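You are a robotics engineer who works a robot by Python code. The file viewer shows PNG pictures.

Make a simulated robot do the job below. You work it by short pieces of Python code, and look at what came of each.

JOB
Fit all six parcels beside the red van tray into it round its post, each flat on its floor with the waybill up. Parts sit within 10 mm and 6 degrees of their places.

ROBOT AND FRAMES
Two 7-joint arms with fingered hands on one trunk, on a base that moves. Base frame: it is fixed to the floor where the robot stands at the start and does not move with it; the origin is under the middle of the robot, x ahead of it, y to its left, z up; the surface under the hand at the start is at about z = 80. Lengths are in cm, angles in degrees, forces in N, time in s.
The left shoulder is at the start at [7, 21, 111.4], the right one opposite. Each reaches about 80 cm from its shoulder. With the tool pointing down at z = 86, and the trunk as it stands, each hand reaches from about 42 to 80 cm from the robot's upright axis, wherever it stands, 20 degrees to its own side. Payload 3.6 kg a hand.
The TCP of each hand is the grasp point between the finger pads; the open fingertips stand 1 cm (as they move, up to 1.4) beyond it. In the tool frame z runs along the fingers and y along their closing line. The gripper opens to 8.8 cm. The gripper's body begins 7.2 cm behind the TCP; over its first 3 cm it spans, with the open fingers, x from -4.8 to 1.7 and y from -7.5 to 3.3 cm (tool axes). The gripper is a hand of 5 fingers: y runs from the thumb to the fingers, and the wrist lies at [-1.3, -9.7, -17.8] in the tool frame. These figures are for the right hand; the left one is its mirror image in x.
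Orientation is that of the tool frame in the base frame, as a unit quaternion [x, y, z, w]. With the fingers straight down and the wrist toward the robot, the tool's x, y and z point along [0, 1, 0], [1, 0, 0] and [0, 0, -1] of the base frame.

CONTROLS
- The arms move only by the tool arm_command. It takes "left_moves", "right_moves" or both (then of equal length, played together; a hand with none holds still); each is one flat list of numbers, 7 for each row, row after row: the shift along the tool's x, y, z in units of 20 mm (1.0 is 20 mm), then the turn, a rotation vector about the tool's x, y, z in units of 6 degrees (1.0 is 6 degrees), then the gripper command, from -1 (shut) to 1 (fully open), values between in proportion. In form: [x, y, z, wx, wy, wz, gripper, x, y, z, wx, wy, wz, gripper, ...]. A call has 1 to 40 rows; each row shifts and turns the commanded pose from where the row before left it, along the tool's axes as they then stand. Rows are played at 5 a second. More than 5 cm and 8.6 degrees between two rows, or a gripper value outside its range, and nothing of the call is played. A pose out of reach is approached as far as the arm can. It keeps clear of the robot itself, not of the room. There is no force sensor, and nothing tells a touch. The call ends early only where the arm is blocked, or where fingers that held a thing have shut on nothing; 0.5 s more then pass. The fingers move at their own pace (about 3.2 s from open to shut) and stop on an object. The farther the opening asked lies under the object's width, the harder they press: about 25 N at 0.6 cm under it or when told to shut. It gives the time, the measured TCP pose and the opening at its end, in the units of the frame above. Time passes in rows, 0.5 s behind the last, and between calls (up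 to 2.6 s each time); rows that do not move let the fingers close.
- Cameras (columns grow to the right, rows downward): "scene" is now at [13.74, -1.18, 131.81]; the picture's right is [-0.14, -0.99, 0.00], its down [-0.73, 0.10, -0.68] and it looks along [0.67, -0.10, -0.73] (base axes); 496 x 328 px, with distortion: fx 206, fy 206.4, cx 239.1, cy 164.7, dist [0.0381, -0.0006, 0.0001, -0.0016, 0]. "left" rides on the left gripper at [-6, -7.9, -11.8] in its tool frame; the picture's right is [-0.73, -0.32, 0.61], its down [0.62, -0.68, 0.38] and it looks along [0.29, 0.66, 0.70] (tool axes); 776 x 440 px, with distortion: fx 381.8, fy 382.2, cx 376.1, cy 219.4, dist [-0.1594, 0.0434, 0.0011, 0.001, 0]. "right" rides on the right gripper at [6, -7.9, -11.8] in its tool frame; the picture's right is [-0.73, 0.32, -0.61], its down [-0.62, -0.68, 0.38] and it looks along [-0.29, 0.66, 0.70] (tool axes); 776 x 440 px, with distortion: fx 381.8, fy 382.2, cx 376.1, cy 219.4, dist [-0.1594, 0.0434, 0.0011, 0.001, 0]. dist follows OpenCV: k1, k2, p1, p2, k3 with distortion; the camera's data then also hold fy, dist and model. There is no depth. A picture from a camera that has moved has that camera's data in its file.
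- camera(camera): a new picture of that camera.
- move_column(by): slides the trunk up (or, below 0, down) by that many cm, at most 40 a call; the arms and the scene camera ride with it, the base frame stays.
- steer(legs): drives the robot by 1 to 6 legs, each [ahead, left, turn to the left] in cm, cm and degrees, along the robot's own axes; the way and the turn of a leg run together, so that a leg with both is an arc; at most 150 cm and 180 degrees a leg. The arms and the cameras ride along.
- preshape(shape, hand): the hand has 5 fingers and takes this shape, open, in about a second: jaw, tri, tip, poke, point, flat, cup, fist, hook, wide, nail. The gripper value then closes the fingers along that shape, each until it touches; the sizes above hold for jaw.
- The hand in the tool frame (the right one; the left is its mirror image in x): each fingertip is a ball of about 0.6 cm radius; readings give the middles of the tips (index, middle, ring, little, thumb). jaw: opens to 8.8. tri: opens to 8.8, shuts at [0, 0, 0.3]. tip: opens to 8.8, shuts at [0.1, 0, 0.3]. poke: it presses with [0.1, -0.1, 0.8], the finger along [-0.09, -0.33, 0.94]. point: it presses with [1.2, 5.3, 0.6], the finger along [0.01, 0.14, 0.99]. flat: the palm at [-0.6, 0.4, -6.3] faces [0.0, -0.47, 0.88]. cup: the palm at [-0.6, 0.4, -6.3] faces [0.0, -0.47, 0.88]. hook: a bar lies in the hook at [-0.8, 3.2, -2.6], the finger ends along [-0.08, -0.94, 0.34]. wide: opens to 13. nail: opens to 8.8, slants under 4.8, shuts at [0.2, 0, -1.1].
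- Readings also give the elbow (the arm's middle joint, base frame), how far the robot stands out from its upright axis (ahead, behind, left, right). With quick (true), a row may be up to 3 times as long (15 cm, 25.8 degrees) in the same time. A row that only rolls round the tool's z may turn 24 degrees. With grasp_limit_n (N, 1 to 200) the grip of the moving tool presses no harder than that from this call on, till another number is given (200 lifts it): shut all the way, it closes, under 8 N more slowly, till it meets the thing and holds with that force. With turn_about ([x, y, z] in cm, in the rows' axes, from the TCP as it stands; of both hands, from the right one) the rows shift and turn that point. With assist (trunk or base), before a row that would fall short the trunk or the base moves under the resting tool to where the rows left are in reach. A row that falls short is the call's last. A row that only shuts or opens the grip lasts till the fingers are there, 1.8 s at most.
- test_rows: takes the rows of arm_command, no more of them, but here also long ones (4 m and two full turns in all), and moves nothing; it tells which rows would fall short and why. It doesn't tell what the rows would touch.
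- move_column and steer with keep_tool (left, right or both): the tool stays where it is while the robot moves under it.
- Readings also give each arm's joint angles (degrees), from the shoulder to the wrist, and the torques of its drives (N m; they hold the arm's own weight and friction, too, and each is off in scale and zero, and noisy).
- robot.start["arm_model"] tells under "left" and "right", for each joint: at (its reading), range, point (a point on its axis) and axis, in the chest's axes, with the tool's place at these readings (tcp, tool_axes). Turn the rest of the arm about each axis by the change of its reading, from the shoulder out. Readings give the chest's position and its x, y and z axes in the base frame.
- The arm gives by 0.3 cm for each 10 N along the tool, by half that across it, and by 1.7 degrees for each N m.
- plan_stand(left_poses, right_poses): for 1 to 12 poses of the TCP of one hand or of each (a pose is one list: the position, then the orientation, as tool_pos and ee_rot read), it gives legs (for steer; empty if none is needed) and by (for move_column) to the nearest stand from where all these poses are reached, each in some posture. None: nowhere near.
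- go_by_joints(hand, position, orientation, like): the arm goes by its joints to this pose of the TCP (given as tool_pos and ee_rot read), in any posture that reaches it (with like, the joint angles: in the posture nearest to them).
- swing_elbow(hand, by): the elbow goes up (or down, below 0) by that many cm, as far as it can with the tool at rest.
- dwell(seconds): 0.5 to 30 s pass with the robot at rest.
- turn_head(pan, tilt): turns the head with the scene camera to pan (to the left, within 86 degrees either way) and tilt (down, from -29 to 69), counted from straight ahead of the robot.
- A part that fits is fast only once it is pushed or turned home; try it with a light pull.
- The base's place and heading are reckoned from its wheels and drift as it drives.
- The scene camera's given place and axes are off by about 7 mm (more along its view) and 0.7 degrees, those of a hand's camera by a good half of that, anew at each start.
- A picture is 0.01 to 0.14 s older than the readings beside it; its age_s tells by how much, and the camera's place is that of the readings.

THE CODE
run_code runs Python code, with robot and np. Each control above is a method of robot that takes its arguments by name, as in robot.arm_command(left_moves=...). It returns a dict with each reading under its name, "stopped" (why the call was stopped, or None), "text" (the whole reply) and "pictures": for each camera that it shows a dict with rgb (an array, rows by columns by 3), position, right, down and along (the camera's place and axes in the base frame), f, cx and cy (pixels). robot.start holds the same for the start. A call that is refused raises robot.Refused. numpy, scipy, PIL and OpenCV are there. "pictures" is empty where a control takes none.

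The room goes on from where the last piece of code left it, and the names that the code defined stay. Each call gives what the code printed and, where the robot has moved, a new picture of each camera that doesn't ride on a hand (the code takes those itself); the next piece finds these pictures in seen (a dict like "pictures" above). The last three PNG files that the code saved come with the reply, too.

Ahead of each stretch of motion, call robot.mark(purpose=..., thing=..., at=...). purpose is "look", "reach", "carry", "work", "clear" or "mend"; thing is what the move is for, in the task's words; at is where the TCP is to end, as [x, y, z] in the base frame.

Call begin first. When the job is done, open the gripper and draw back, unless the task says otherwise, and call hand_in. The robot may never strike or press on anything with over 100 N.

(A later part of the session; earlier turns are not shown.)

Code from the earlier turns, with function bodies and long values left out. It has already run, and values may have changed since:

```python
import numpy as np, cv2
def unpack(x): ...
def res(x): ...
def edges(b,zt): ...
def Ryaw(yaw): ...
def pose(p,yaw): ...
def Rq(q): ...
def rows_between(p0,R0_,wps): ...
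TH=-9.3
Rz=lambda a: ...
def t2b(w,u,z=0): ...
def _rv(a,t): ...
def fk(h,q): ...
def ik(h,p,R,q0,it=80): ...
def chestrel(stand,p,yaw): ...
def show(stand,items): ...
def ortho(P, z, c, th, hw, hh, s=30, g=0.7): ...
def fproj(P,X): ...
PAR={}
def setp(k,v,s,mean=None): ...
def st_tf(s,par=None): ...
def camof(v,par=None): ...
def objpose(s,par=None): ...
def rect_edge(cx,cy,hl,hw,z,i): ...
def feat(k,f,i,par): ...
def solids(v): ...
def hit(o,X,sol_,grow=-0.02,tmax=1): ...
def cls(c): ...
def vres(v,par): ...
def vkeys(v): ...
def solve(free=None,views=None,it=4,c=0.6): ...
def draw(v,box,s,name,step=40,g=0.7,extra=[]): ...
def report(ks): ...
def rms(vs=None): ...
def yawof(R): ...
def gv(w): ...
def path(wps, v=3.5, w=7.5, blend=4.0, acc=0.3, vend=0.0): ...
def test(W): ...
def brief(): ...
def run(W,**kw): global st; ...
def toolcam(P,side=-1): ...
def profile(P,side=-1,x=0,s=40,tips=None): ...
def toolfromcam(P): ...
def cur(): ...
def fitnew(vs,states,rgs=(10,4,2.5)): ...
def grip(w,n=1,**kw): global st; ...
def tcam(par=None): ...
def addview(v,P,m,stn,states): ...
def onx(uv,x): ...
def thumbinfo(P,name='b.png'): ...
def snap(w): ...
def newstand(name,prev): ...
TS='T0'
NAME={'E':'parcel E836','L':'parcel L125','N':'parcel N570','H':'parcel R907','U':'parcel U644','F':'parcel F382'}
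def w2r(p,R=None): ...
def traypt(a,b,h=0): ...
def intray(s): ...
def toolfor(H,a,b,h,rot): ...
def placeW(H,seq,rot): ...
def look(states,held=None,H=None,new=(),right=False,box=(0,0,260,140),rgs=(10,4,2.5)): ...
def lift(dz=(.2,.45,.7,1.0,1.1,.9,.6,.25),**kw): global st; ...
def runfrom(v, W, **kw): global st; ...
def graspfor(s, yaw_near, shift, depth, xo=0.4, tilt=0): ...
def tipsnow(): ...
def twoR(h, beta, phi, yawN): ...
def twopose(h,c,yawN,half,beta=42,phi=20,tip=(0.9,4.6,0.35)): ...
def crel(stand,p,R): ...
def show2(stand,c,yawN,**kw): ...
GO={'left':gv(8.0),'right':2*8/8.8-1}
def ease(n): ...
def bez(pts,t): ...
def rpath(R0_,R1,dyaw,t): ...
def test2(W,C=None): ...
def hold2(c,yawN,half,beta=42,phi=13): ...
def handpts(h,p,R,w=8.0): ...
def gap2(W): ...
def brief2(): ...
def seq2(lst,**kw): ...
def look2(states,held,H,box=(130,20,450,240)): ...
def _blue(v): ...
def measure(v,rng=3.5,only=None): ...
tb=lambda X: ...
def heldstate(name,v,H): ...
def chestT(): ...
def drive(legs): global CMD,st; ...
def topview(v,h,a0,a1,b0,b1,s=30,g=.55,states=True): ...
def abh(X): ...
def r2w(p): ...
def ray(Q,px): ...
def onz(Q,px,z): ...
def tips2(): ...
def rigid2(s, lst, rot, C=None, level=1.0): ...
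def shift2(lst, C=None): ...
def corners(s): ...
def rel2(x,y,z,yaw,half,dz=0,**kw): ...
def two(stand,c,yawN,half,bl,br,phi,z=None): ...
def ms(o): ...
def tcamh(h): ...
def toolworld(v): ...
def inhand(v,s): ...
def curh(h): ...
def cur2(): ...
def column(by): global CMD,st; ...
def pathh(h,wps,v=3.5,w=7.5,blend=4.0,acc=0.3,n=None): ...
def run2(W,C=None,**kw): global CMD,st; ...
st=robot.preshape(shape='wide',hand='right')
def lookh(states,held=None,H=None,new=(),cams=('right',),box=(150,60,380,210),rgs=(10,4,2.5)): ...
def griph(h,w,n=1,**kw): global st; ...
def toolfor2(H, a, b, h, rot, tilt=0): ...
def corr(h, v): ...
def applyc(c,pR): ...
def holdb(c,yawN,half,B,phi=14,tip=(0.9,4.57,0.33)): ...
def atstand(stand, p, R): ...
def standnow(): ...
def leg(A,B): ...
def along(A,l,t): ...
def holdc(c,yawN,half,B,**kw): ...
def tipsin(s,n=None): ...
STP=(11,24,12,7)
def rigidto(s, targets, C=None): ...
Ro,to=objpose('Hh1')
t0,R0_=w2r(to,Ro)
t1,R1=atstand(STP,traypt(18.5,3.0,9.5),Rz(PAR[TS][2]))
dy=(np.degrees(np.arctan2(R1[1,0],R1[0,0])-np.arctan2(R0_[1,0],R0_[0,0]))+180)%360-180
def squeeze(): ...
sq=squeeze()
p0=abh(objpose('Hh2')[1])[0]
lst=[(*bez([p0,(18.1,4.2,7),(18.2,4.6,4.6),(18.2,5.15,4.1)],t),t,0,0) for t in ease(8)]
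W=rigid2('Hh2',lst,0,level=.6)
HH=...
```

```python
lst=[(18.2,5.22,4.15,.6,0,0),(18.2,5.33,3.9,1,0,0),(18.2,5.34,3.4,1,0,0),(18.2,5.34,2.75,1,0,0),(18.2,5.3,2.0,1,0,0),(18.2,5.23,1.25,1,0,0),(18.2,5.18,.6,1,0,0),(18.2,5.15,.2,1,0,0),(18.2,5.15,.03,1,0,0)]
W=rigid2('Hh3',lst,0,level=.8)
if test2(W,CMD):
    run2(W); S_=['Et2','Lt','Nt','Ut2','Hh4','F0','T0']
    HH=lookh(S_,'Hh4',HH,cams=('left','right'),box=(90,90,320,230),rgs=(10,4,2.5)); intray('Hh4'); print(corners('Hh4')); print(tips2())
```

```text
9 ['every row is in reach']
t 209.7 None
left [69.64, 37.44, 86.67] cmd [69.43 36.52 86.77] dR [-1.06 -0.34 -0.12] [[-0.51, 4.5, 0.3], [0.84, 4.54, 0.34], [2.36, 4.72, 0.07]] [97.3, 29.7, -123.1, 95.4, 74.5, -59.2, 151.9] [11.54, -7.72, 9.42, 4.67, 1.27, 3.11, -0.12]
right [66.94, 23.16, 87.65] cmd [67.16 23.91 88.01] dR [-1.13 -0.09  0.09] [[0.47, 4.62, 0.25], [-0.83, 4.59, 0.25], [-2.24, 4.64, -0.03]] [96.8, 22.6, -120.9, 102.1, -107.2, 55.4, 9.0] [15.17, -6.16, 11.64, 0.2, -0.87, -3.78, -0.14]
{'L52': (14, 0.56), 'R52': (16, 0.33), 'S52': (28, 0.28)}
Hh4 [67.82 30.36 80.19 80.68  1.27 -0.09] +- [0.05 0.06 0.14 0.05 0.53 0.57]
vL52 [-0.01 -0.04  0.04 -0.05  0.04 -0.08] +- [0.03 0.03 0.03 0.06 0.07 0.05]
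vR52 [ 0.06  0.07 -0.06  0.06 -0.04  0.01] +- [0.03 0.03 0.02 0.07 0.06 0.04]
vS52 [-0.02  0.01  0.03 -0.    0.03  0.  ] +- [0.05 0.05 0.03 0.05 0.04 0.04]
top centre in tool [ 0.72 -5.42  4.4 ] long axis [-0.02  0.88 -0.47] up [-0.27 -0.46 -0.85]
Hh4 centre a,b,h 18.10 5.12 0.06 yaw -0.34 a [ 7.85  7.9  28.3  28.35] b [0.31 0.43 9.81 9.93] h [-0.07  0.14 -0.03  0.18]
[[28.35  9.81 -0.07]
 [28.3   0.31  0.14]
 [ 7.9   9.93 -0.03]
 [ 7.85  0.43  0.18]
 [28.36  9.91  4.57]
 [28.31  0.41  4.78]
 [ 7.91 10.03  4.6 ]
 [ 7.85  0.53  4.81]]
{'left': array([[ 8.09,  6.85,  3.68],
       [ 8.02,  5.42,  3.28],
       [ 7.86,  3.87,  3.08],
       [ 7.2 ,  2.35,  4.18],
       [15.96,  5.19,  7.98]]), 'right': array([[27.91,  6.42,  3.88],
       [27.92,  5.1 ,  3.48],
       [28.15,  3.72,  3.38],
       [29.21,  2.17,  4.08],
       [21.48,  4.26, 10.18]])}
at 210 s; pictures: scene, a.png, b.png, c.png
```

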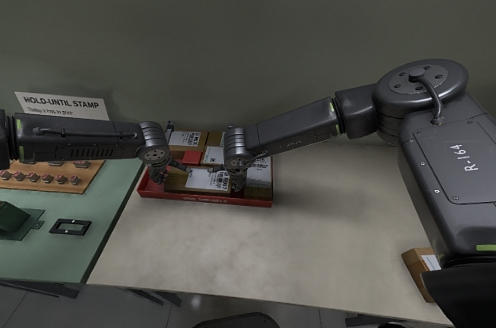

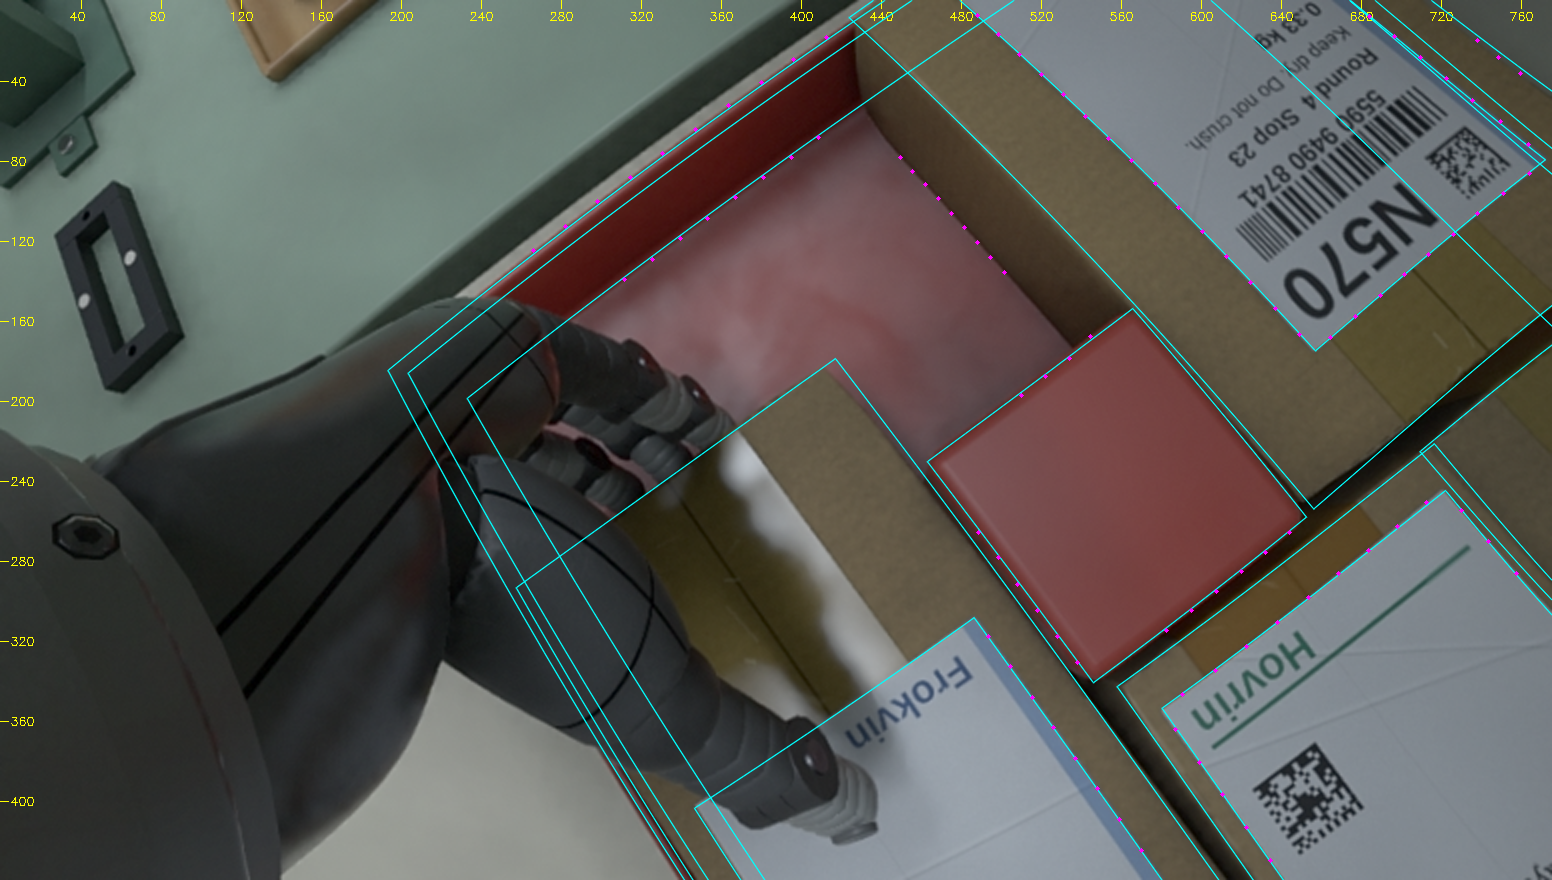

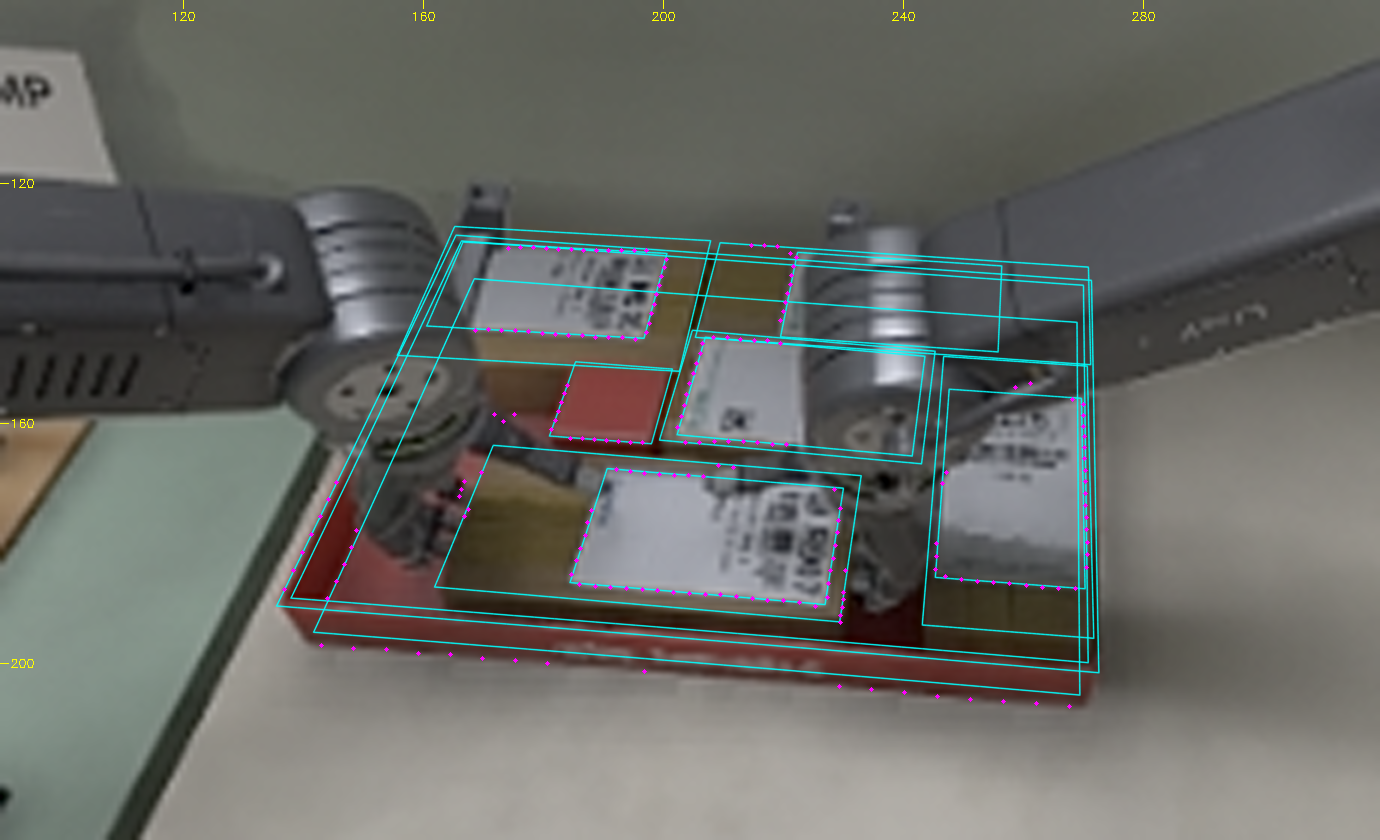

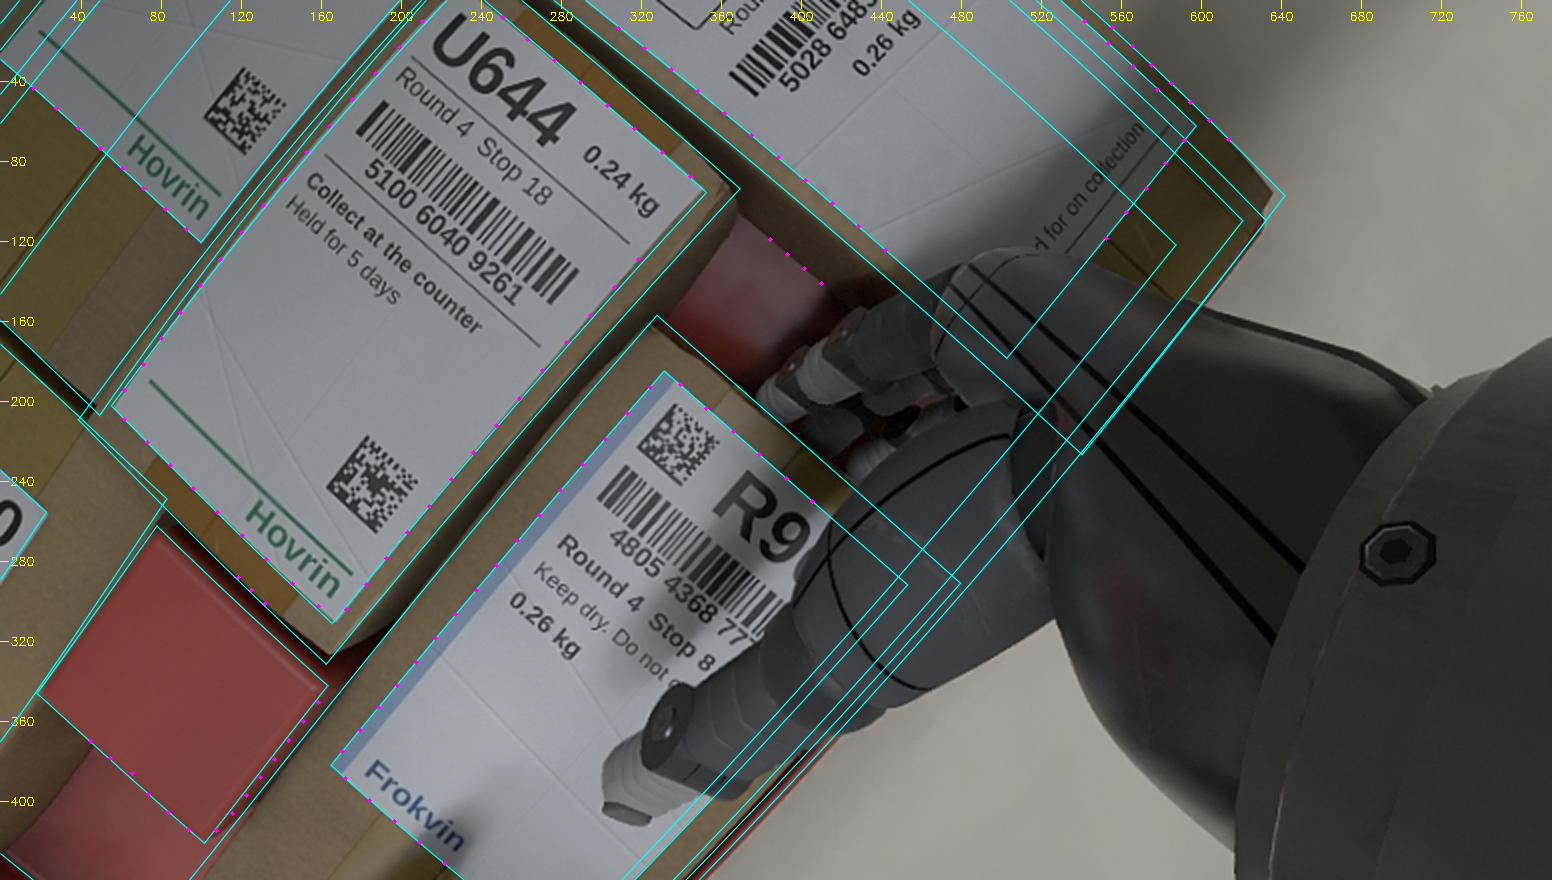

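```python
o=w2r(traypt(0,0,0))[0]; dv=lambda a,b,h:w2r(traypt(a,b,h))[0]-o
Ls=[-.3,-.65,-.88,-.88,-.85,-.6,0,.8,1.6,2.25,2.62,2.77]
Rs=[(.3,0),(.7,0),(1.05,.1),(1.2,.7),(1.25,1.8),(1.5,3.1),(2.2,4.4),(3.2,5.5),(4.2,6.4),(5,7),(5.5,7.4),(5.7,7.5)]
W={'left':[(CMD['left'][0]+dv(a,-.1*min(1,i/4),0),CMD['left'][1],GO['left']) for i,a in enumerate(Ls)],'right':[(CMD['right'][0]+dv(a,0,z),CMD['right'][1],GO['right']) for a,z in Rs]}
robot.mark(purpose='work',thing=NAME['H'],at=[float(x) for x in W['left'][-1][0]])
if test2(W,CMD):
    run2(W); setp('Ht',np.r_[traypt(21.65,5.12)[:2],PAR['Hh4'][2]],[1,1,3]); S_=['Et2','Lt','Nt','Ut2','Ht','F0','T0']
    lookh(S_,new=['Ht'],cams=('left','right'),box=(90,90,320,230),rgs=(14,8,4,2.5))
    for s in S_[:5]: intray(s)
```

```text
12 ['every row is in reach']
t 213.3 None
left [69.06, 33.9, 86.52] cmd [68.89 33.81 86.77] dR [ 0.05 -0.13  0.18] [[-0.47, 4.61, 0.4], [1.09, 4.58, 0.35], [2.36, 4.72, 0.07]] [96.9, 25.6, -122.3, 95.2, 75.1, -59.6, 155.1] [13.13, -0.87, 4.9, -0.82, -0.11, 0.09, 0.03]
right [66.13, 18.28, 95.32] cmd [66.25 18.28 95.51] dR [ 0.15 -0.07 -0.08] [[0.51, 4.58, 0.4], [-0.92, 4.55, 0.34], [-2.24, 4.64, -0.03]] [107.6, 34.6, -119.5, 113.0, -99.9, 58.5, 2.6] [13.06, -1.03, 5.61, -1.42, -0.06, -0.03, -0.04]
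{'L53': (14, 0.42), 'R53': (26, 0.28), 'S53': (26, 0.32)}
Ht [66.89 26.77 78.78] +- [0.04 0.04 0.12]
vL53 [-0.02  0.07 -0.04 -0.08  0.05 -0.15] +- [0.03 0.03 0.03 0.07 0.07 0.05]
vR53 [ 0.05  0.02 -0.02  0.02 -0.03 -0.09] +- [0.03 0.03 0.02 0.05 0.05 0.04]
vS53 [-0.01  0.    0.04  0.01  0.04  0.03] +- [0.05 0.05 0.03 0.04 0.04 0.04]
Et2 centre a,b,h 29.19 23.36 -0.00 yaw 0.21 a [17.44 17.47 40.91 40.94] b [19.05 19.14 27.57 27.66] h [-0. -0. -0. -0.]
Lt centre a,b,h 36.57 9.58 -0.00 yaw -89.65 a [32.3  32.42 40.73 40.85] b [ 0.35  0.4  18.77 18.82] h [-0. -0. -0. -0.]
Nt centre a,b,h 8.65 21.94 -0.00 yaw 1.42 a [ 0.26  0.54 16.75 17.03] b [15.98 16.39 27.49 27.89] h [-0. -0. -0. -0.]
Ut2 centre a,b,h 24.50 14.63 -0.00 yaw -0.97 a [17.22 17.37 31.63 31.77] b [10.24 10.48 18.78 19.02] h [-0. -0. -0. -0.]
Ht centre a,b,h 21.79 4.80 -0.00 yaw -1.75 a [11.42 11.71 31.86 32.15] b [-0.26  0.36  9.23  9.86] h [-0. -0. -0. -0.]
at 213 s; pictures: scene, a.png, b.png, c.png
```

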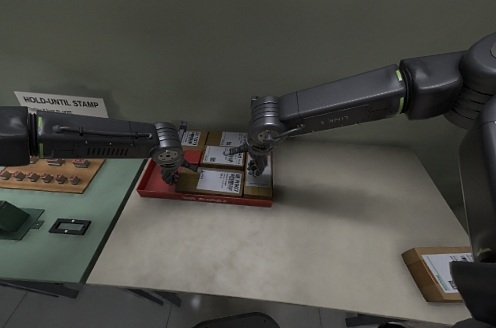

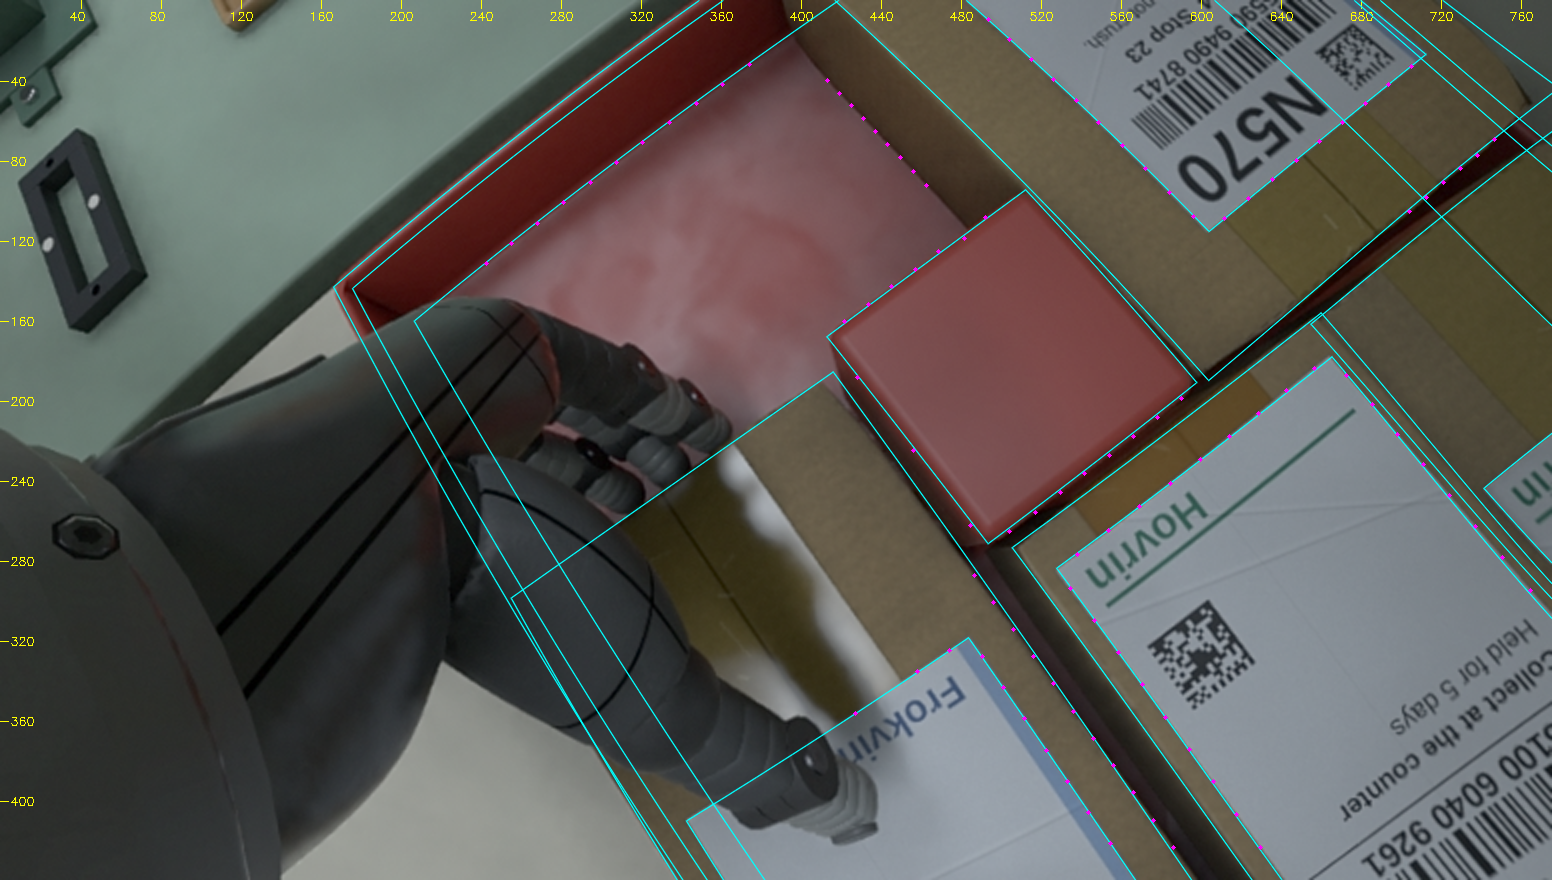

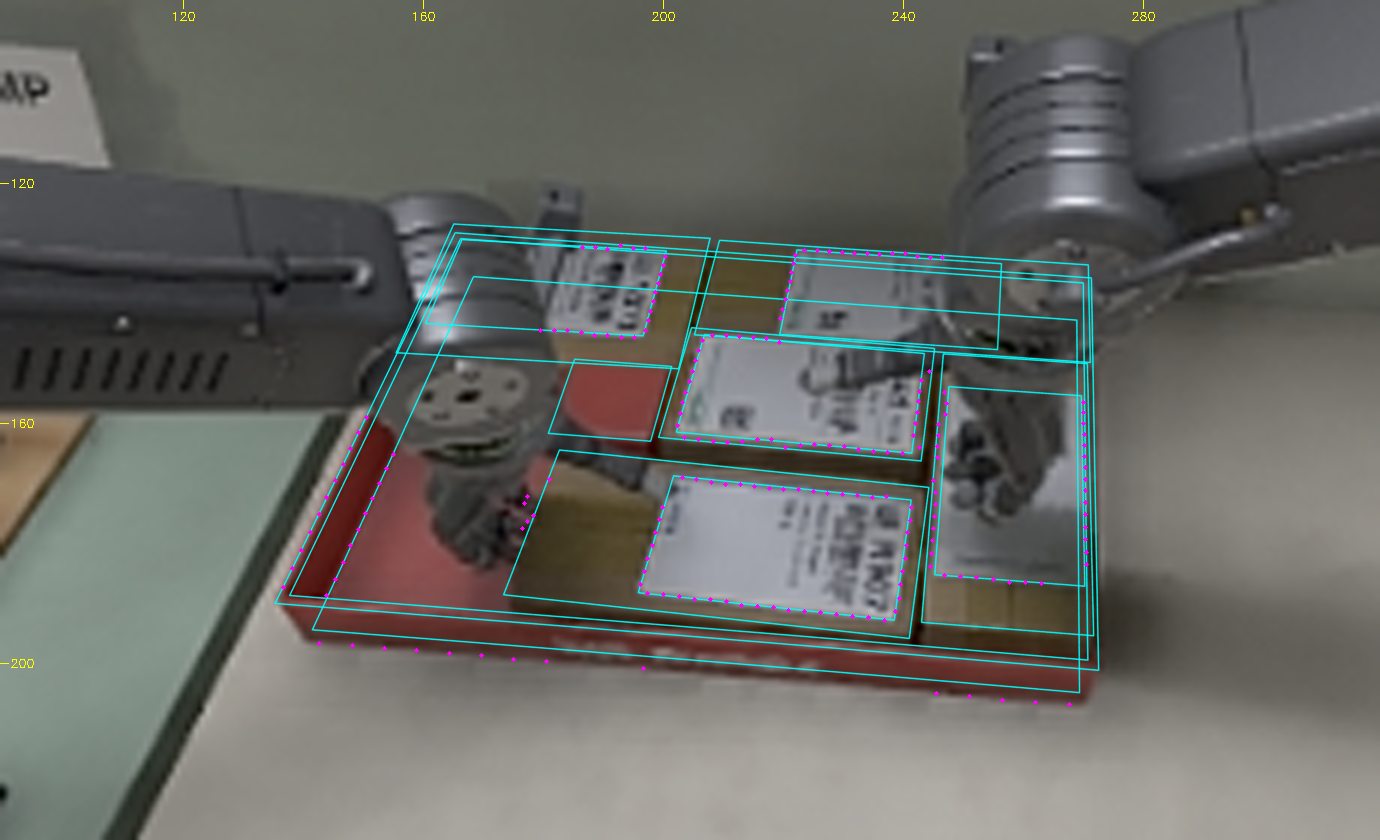

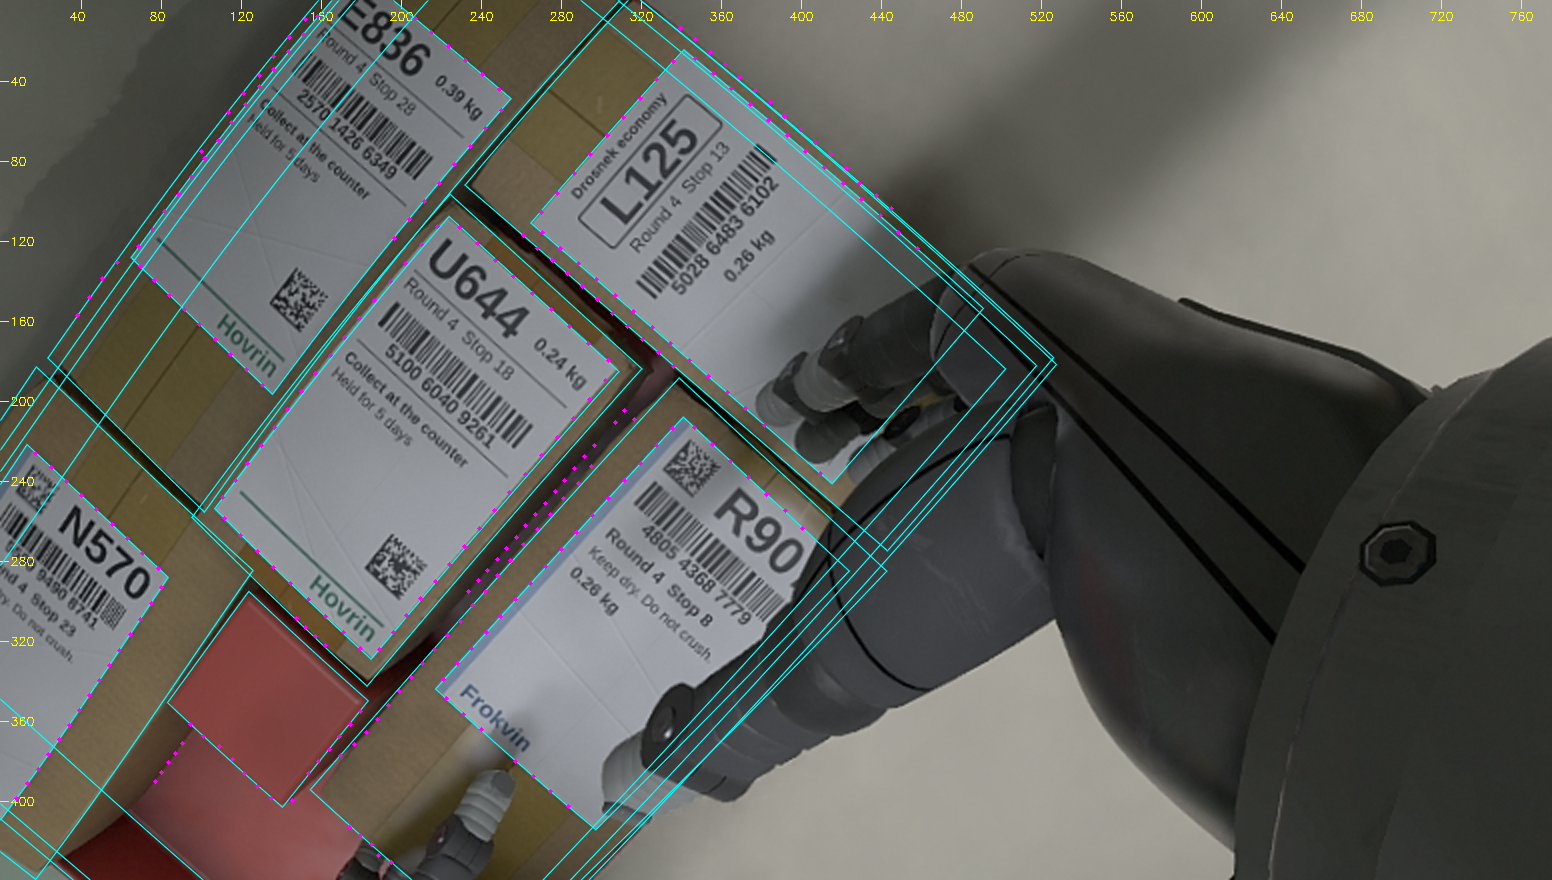

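```python
qs={h:np.array(st[h+'_joint angles']) for h in GO}
cF=np.r_[PAR['F0'][:2],PAR['zt'][0]+PAR['sF'][2]-1.05]; yF=PAR['F0'][2]-180; hF=PAR['sF'][1]/2+.6; TIP=(0.9,3.1,0.65); print(PAR['sF'])
def twoF(stand,c,yawN,B,phi=14):
    out=[]
    for h in GO:
        q,e,m,el=ik(h,*crel(stand,*twopose(h,c,yawN,hF,B[h],phi,tip=TIP)),qs[h],it=50); out.append(f'{np.round(q).astype(int)} e{e:.1f} m{m:.0f}')
    return out
BF={'left':44,'right':46}; A=standnow()
for hd in(-40,-46,-52): print('pick',hd,twoF((A[0],A[1],hd,7),cF,yF,BF))
for hd in(13,20,27): print('place',hd,twoF((A[0],A[1],hd,7),traypt(5.5,8,5),TH,BF))
STF=(A[0],A[1],-46,7)
for B in({'left':44,'right':46},{'left':40,'right':42}):
    T1={h:atstand(STF,*twopose(h,cF+[0,0,8],yF,hF+2.5,B[h],14,tip=TIP)) for h in GO}
    T2={h:atstand(STF,*twopose(h,cF,yF,hF-1.0,B[h],14,tip=TIP)) for h in GO}
    T3={h:atstand((A[0],A[1],22,7),*twopose(h,traypt(5.5,8,12),TH,hF-1.0,B[h],14,tip=TIP)) for h in GO}
    T4={h:atstand((A[0],A[1],22,7),*twopose(h,traypt(5.5,8,5),TH,hF-1.0,B[h],14,tip=TIP)) for h in GO}
    Wt={h:[(*T[h],gv(5)) for T in(T1,T2,T3,T4)] for h in GO}; print(B); test2(Wt,CMD)
```

```text
[15.49 10.57  5.43  0.46  0.11]
pick -40 ['[  80  -10 -102   37   99  -61   94] e0.0 m13', '[  93   50 -117  110 -115   61   19] e0.0 m20']
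pick -46 ['[  83    2 -106   52   99  -58  102] e0.0 m23', '[  93   40 -118  104 -112   59   17] e0.0 m22']
pick -52 ['[  85   13 -108   63   97  -56  109] e0.0 m25', '[  93   31 -118   98 -108   57   14] e0.0 m24']
place 13 ['[  88   42 -108   75   96  -55  108] e0.0 m26', '[  87   -5 -111   61  -95   59   -8] e0.0 m18']
place 20 ['[  87   30 -108   66  100  -56  103] e0.0 m25', '[  91    6 -114   71  -96   58    0] e0.0 m23']
place 27 ['[  85   17 -107   54  103  -58   97] e0.0 m23', '[  93   16 -116   81  -99   57    6] e0.0 m24']
{'left': 44, 'right': 46}
4 ['every row is in reach']
{'left': 40, 'right': 42}
4 ['every row is in reach']
at 213 s; pictures: scene
```

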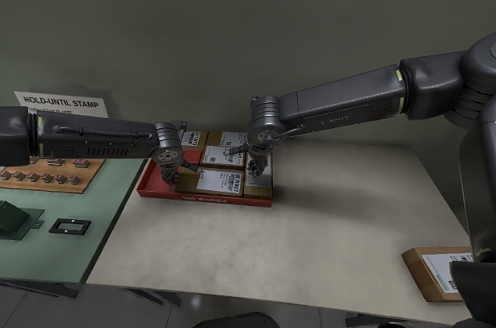

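```python
BF={'left':43,'right':45}; STF=(A[0],A[1],-48,7)
T1={h:atstand(STF,*twopose(h,cF+[0,0,7.5],yF,hF+2.0,BF[h],14,tip=TIP)) for h in GO}
p,R=CMD['left']; Wl=pathh('left',[(p+dv(-1.2,0,5.5),R,GO['left']),(*T1['left'],gv(5))],blend=3,v=3,w=5)
Wr=pathh('right',[(*T1['right'],gv(5))],n=len(Wl)); W={'left':Wl,'right':Wr}
print(gap2(W)); print(np.round([abh(r2w(p+R@[2.3,4.3,0.2]))[0] for p,R,g in Wl],1))
robot.mark(purpose='reach',thing=NAME['F'],at=[float(x) for x in holdb(cF,yF,hF,BF,tip=TIP)['left'][0]])
if test2(W,CMD) and gap2(W).min()>0:
    run2(W); print(st['left_width'],st['right_width'])
    if not st['stopped']:
        drive([[0,0,float(STF[2]-standnow()[2])]]); print(st['left_fingertips'],st['right_fingertips'])
        newstand('st6','st5'); STN='st6'
        lookh(S_,new=['st6'],cams=('left','right'),box=(120,70,350,210),rgs=(14,10,4,2.5)); print(standnow()); tipsin('F0')
```

```text
[ 9.06 10.52  9.94  8.57  7.34  6.19  5.18  4.5   4.1   3.92]
[[11.   3.7  4.2]
 [10.6  3.7  5.9]
 [10.8  4.2  8.4]
 [12.8  5.9  9.3]
 [15.   7.6  9.6]
 [17.2  9.3  9.9]
 [19.3 11.  10.2]
 [21.  12.2 10.4]
 [22.1 13.  10.6]
 [22.6 13.4 10.6]]
10 ['every row is in reach']
t 216.5 None
left [75.56, 21.79, 94.68] cmd [75.4  21.47 94.81] dR [ 0.09 -0.29  0.04] [[-0.45, 3.14, 0.29], [0.87, 3.11, 0.5], [2.31, 3.08, -0.01]] [93.3, 10.2, -106.3, 62.9, 101.7, -62.1, 106.9] [15.24, -0.65, 4.9, -1.14, 0.08, 0.2, -0.01]
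right [69.2, 10.87, 94.6] cmd [69.37 10.86 94.87] dR [0.19 0.12 0.02] [[0.58, 3.09, 0.34], [-0.95, 3.15, 0.36], [-2.36, 3.24, 0.04]] [108.4, 41.1, -122.6, 111.2, -101.0, 61.1, 14.8] [12.65, -1.53, 5.53, -1.08, -0.15, -0.07, -0.04]
5.03 4.97
t 219.4 None
left [44.68, -30.54, 94.72] cmd [ 44.57 -30.54  94.69] dR [ 0.02 -0.11 -0.03] [[-0.45, 3.14, 0.29], [0.87, 3.11, 0.5], [2.31, 3.08, -0.01]] [93.4, 10.3, -106.3, 63.1, 101.7, -62.1, 107.0] [15.32, 0.65, 4.53, -1.2, 0.02, 0.21, 0.06]
right [32.23, -30.51, 94.49] cmd [ 32.36 -30.65  94.75] dR [ 0.17 -0.02  0.06] [[0.58, 3.09, 0.34], [-0.95, 3.15, 0.36], [-2.36, 3.24, 0.04]] [108.4, 41.1, -122.6, 111.2, -101.0, 61.1, 14.6] [12.29, -1.87, 5.54, -1.18, -0.15, -0.1, -0.04]
[ 11.24  23.9  118.24] [14.87, 21.95, -56.6] [65.3, 26.7, 31.1, 46.9]
[[-0.45, 3.14, 0.29], [0.87, 3.11, 0.5], [2.31, 3.08, -0.01], [3.56, 3.25, -1.08], [0.02, -3.12, 0.3]] [[0.58, 3.09, 0.34], [-0.95, 3.15, 0.36], [-2.36, 3.24, 0.04], [-3.51, 3.0, -0.9], [-0.03, -3.2, 0.33]]
{'L54': (6, 0.22), 'R54': (5, 0.2), 'S54': (18, 0.19)}
st6 [-0.21  0.07 -0.29] +- [0.08 0.07 0.08]
vL54 [ 0.   -0.05 -0.01 -0.04 -0.01  0.01] +- [0.05 0.05 0.04 0.08 0.08 0.08]
vR54 [ 0.05  0.02  0.05  0.02 -0.07 -0.03] +- [0.05 0.05 0.04 0.08 0.08 0.08]
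vS54 [ 0.03 -0.03 -0.01 -0.05 -0.04  0.03] +- [0.05 0.05 0.04 0.05 0.05 0.06]
[ 10.91  24.1  -47.59]
left [[-0.59, -8.95, 6.81], [0.65, -8.76, 6.36], [2.15, -9.06, 6.39], [3.54, -9.89, 6.73], [0.82, -4.33, 10.82]]
right [[-0.9, 7.56, 6.66], [0.57, 7.61, 6.24], [1.98, 7.92, 6.06], [3.29, 8.44, 6.59], [0.83, 3.16, 10.85]]
at 219 s; pictures: scene, a.png, b.png, c.png
```

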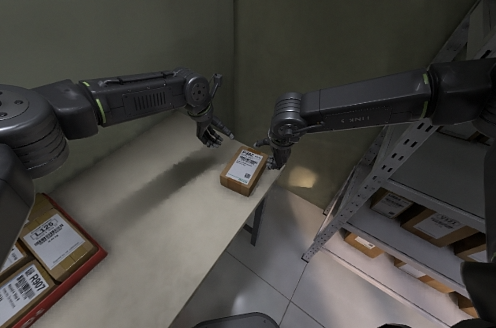

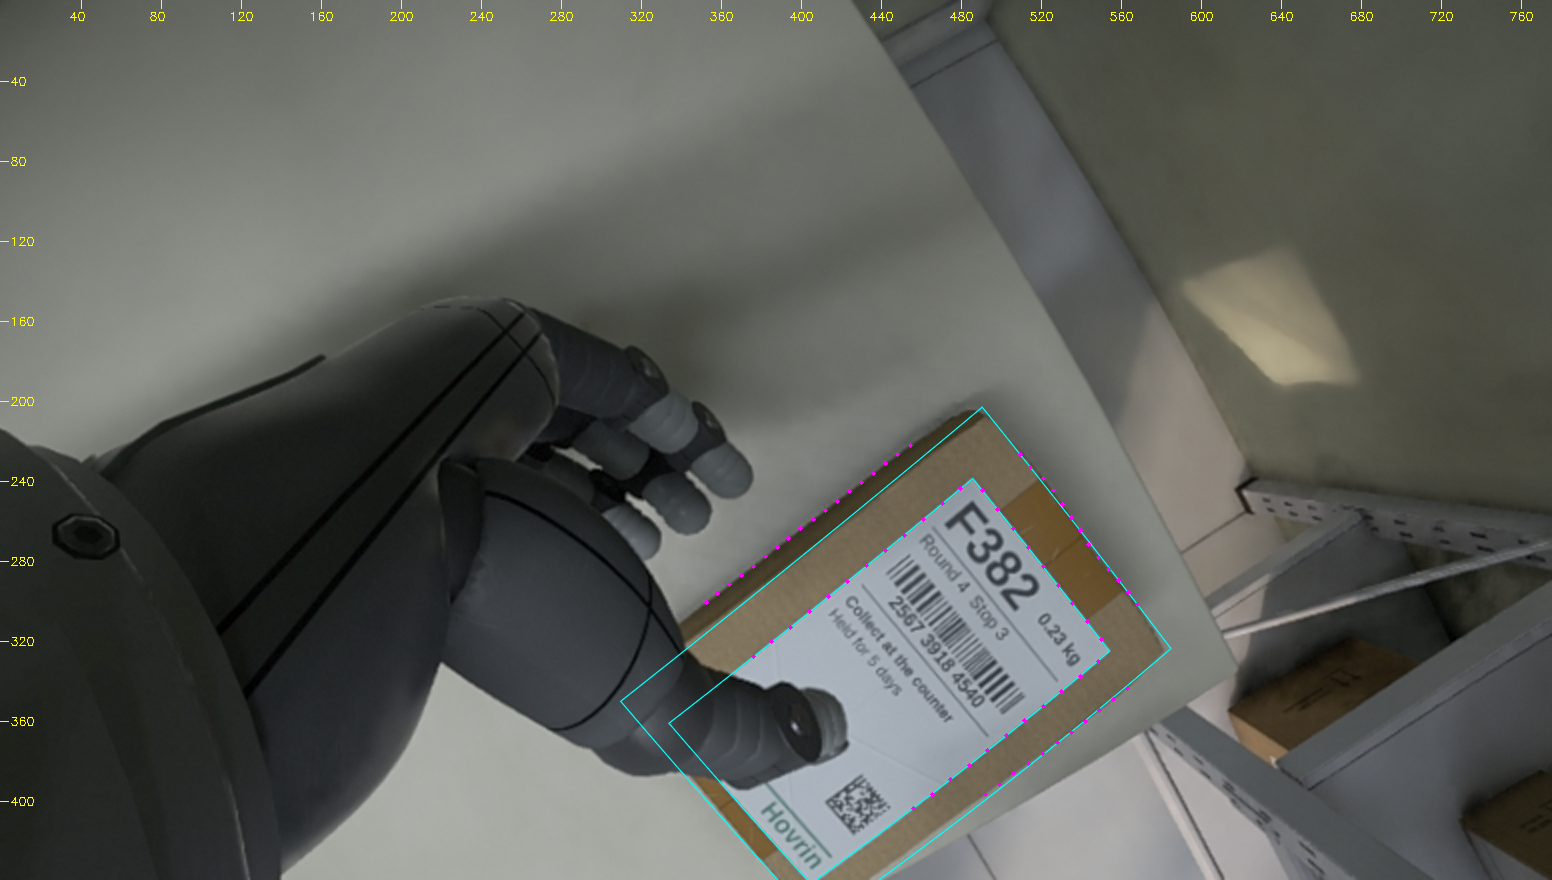

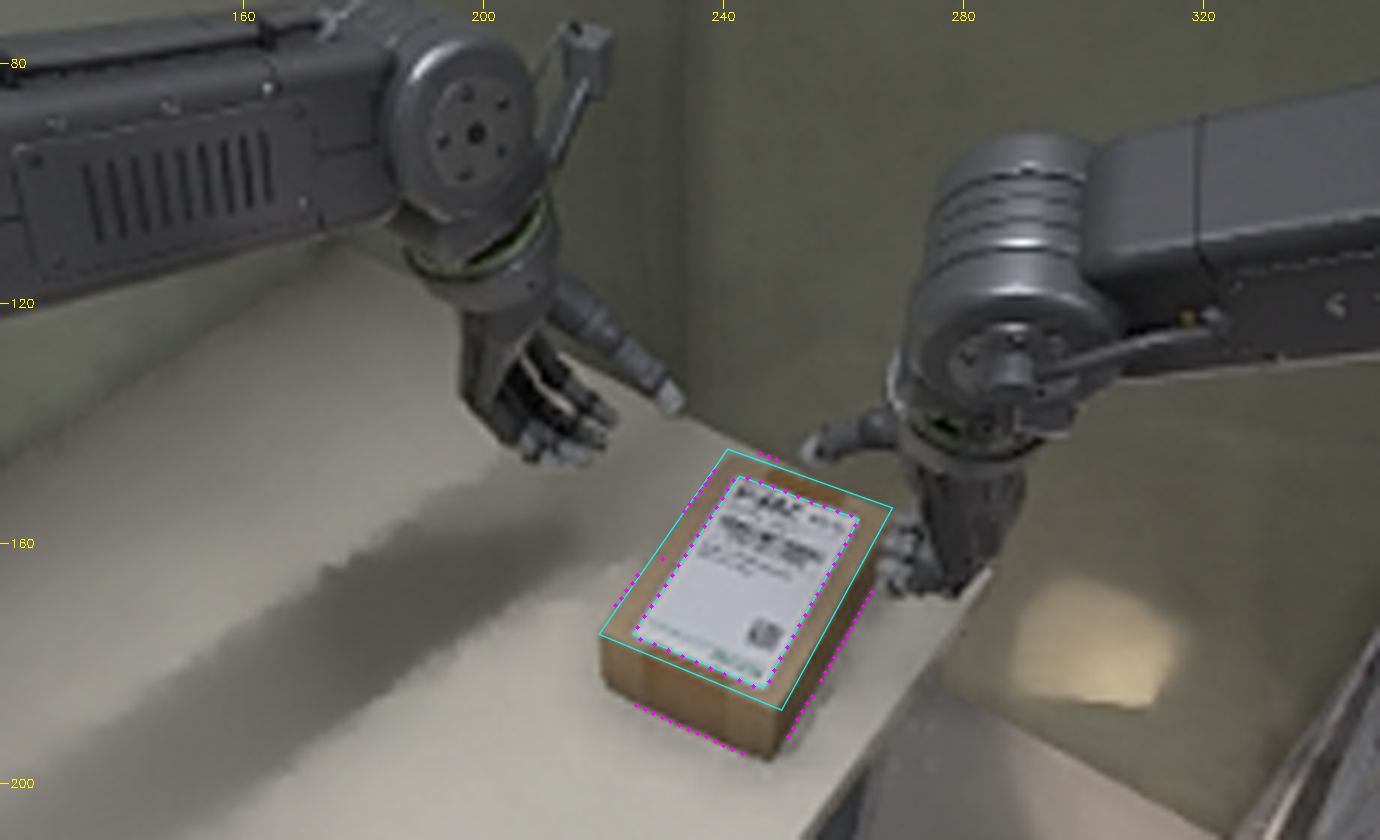

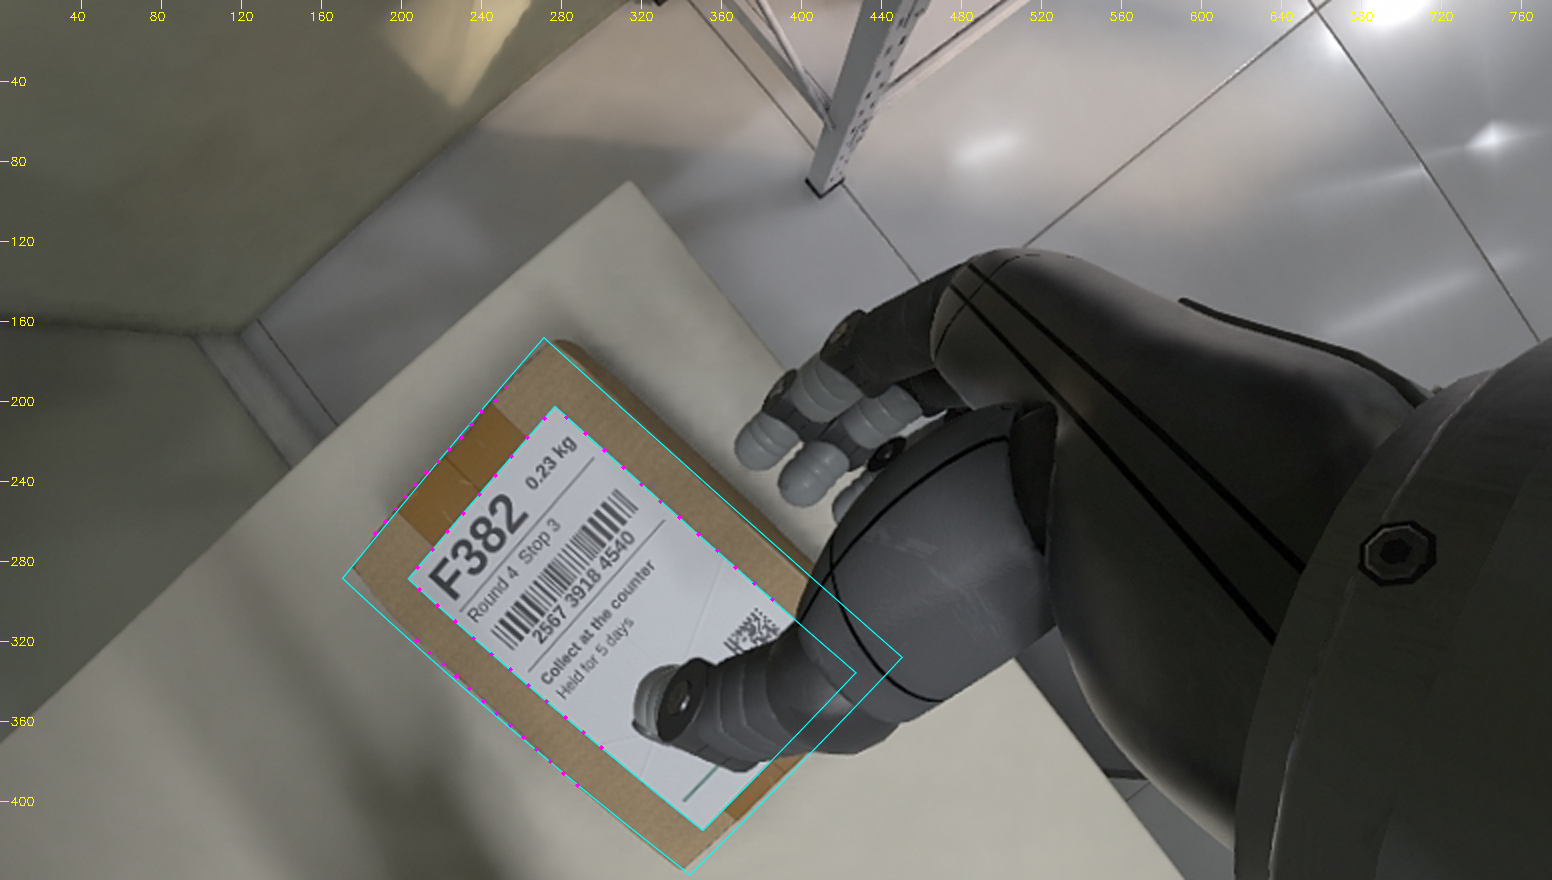

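```python
TIP=(0.9,3.1,0.35); BF={'left':47,'right':39}
CC={'left':corr('left','L54'),'right':corr('right','R54')}; print({h:CC[h][0] for h in CC})
cF=np.r_[PAR['F0'][:2],PAR['zt'][0]+PAR['sF'][2]-1.05]; yF=PAR['F0'][2]-180; hF=PAR['sF'][1]/2+.6
K=[holdc(cF+[0,0,3.2],yF,hF+1.3,BF,tip=TIP),holdc(cF,yF,hF+.7,BF,tip=TIP)]
W={h:pathh(h,[(*k[h],GO[h]) for k in K],n=7,blend=2.5) for h in GO}
if test2(W,CMD):
    run2(W); lookh(S_,cams=('left','right'),box=(120,70,350,210)); tipsin('F0'); print(PAR['sF'])
```

```text
{'left': array([-0.09,  0.04,  0.07]), 'right': array([ 0.16, -0.03,  0.23])}
7 ['every row is in reach']
t 221.3 None
left [42.69, -31.19, 87.28] cmd [ 42.46 -31.18  87.31] dR [-0.21 -0.07  0.19] [[-0.45, 3.14, 0.29], [0.87, 3.11, 0.5], [2.31, 3.08, -0.01]] [83.2, 5.7, -104.7, 53.9, 100.7, -57.5, 100.3] [15.15, -1.16, 3.89, -0.27, 0.07, 0.34, 0.06]
right [33.55, -31.2, 87.1] cmd [ 33.6  -31.27  87.19] dR [0.33 0.08 0.04] [[0.58, 3.09, 0.34], [-0.95, 3.15, 0.36], [-2.36, 3.24, 0.04]] [98.9, 32.2, -124.6, 100.7, -104.3, 60.6, 17.7] [13.12, -0.7, 5.0, -1.01, -0.18, -0.03, 0.0]
{'L55': (5, 0.15), 'R55': (6, 0.25), 'S55': (14, 0.21)}
vL55 [ 0.01  0.02  0.02  0.01  0.01 -0.01] +- [0.04 0.04 0.03 0.08 0.08 0.08]
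vR55 [-0.01 -0.06 -0.01 -0.04 -0.04 -0.05] +- [0.04 0.04 0.02 0.08 0.08 0.07]
vS55 [ 0.01 -0.02 -0.   -0.04 -0.01  0.03] +- [0.05 0.05 0.04 0.05 0.05 0.05]
left [[-1.34, -6.79, -0.6], [-0.09, -6.61, -1.04], [1.4, -6.97, -1.03], [2.76, -7.86, -0.75], [0.23, -2.5, 3.7]]
right [[-1.43, 6.48, -0.64], [0.04, 6.51, -1.06], [1.45, 6.78, -1.22], [2.78, 7.19, -0.65], [0.12, 1.61, 3.07]]
[15.49 10.56  5.44  0.46  0.11]
at 221 s; pictures: scene, a.png, b.png, c.png
```

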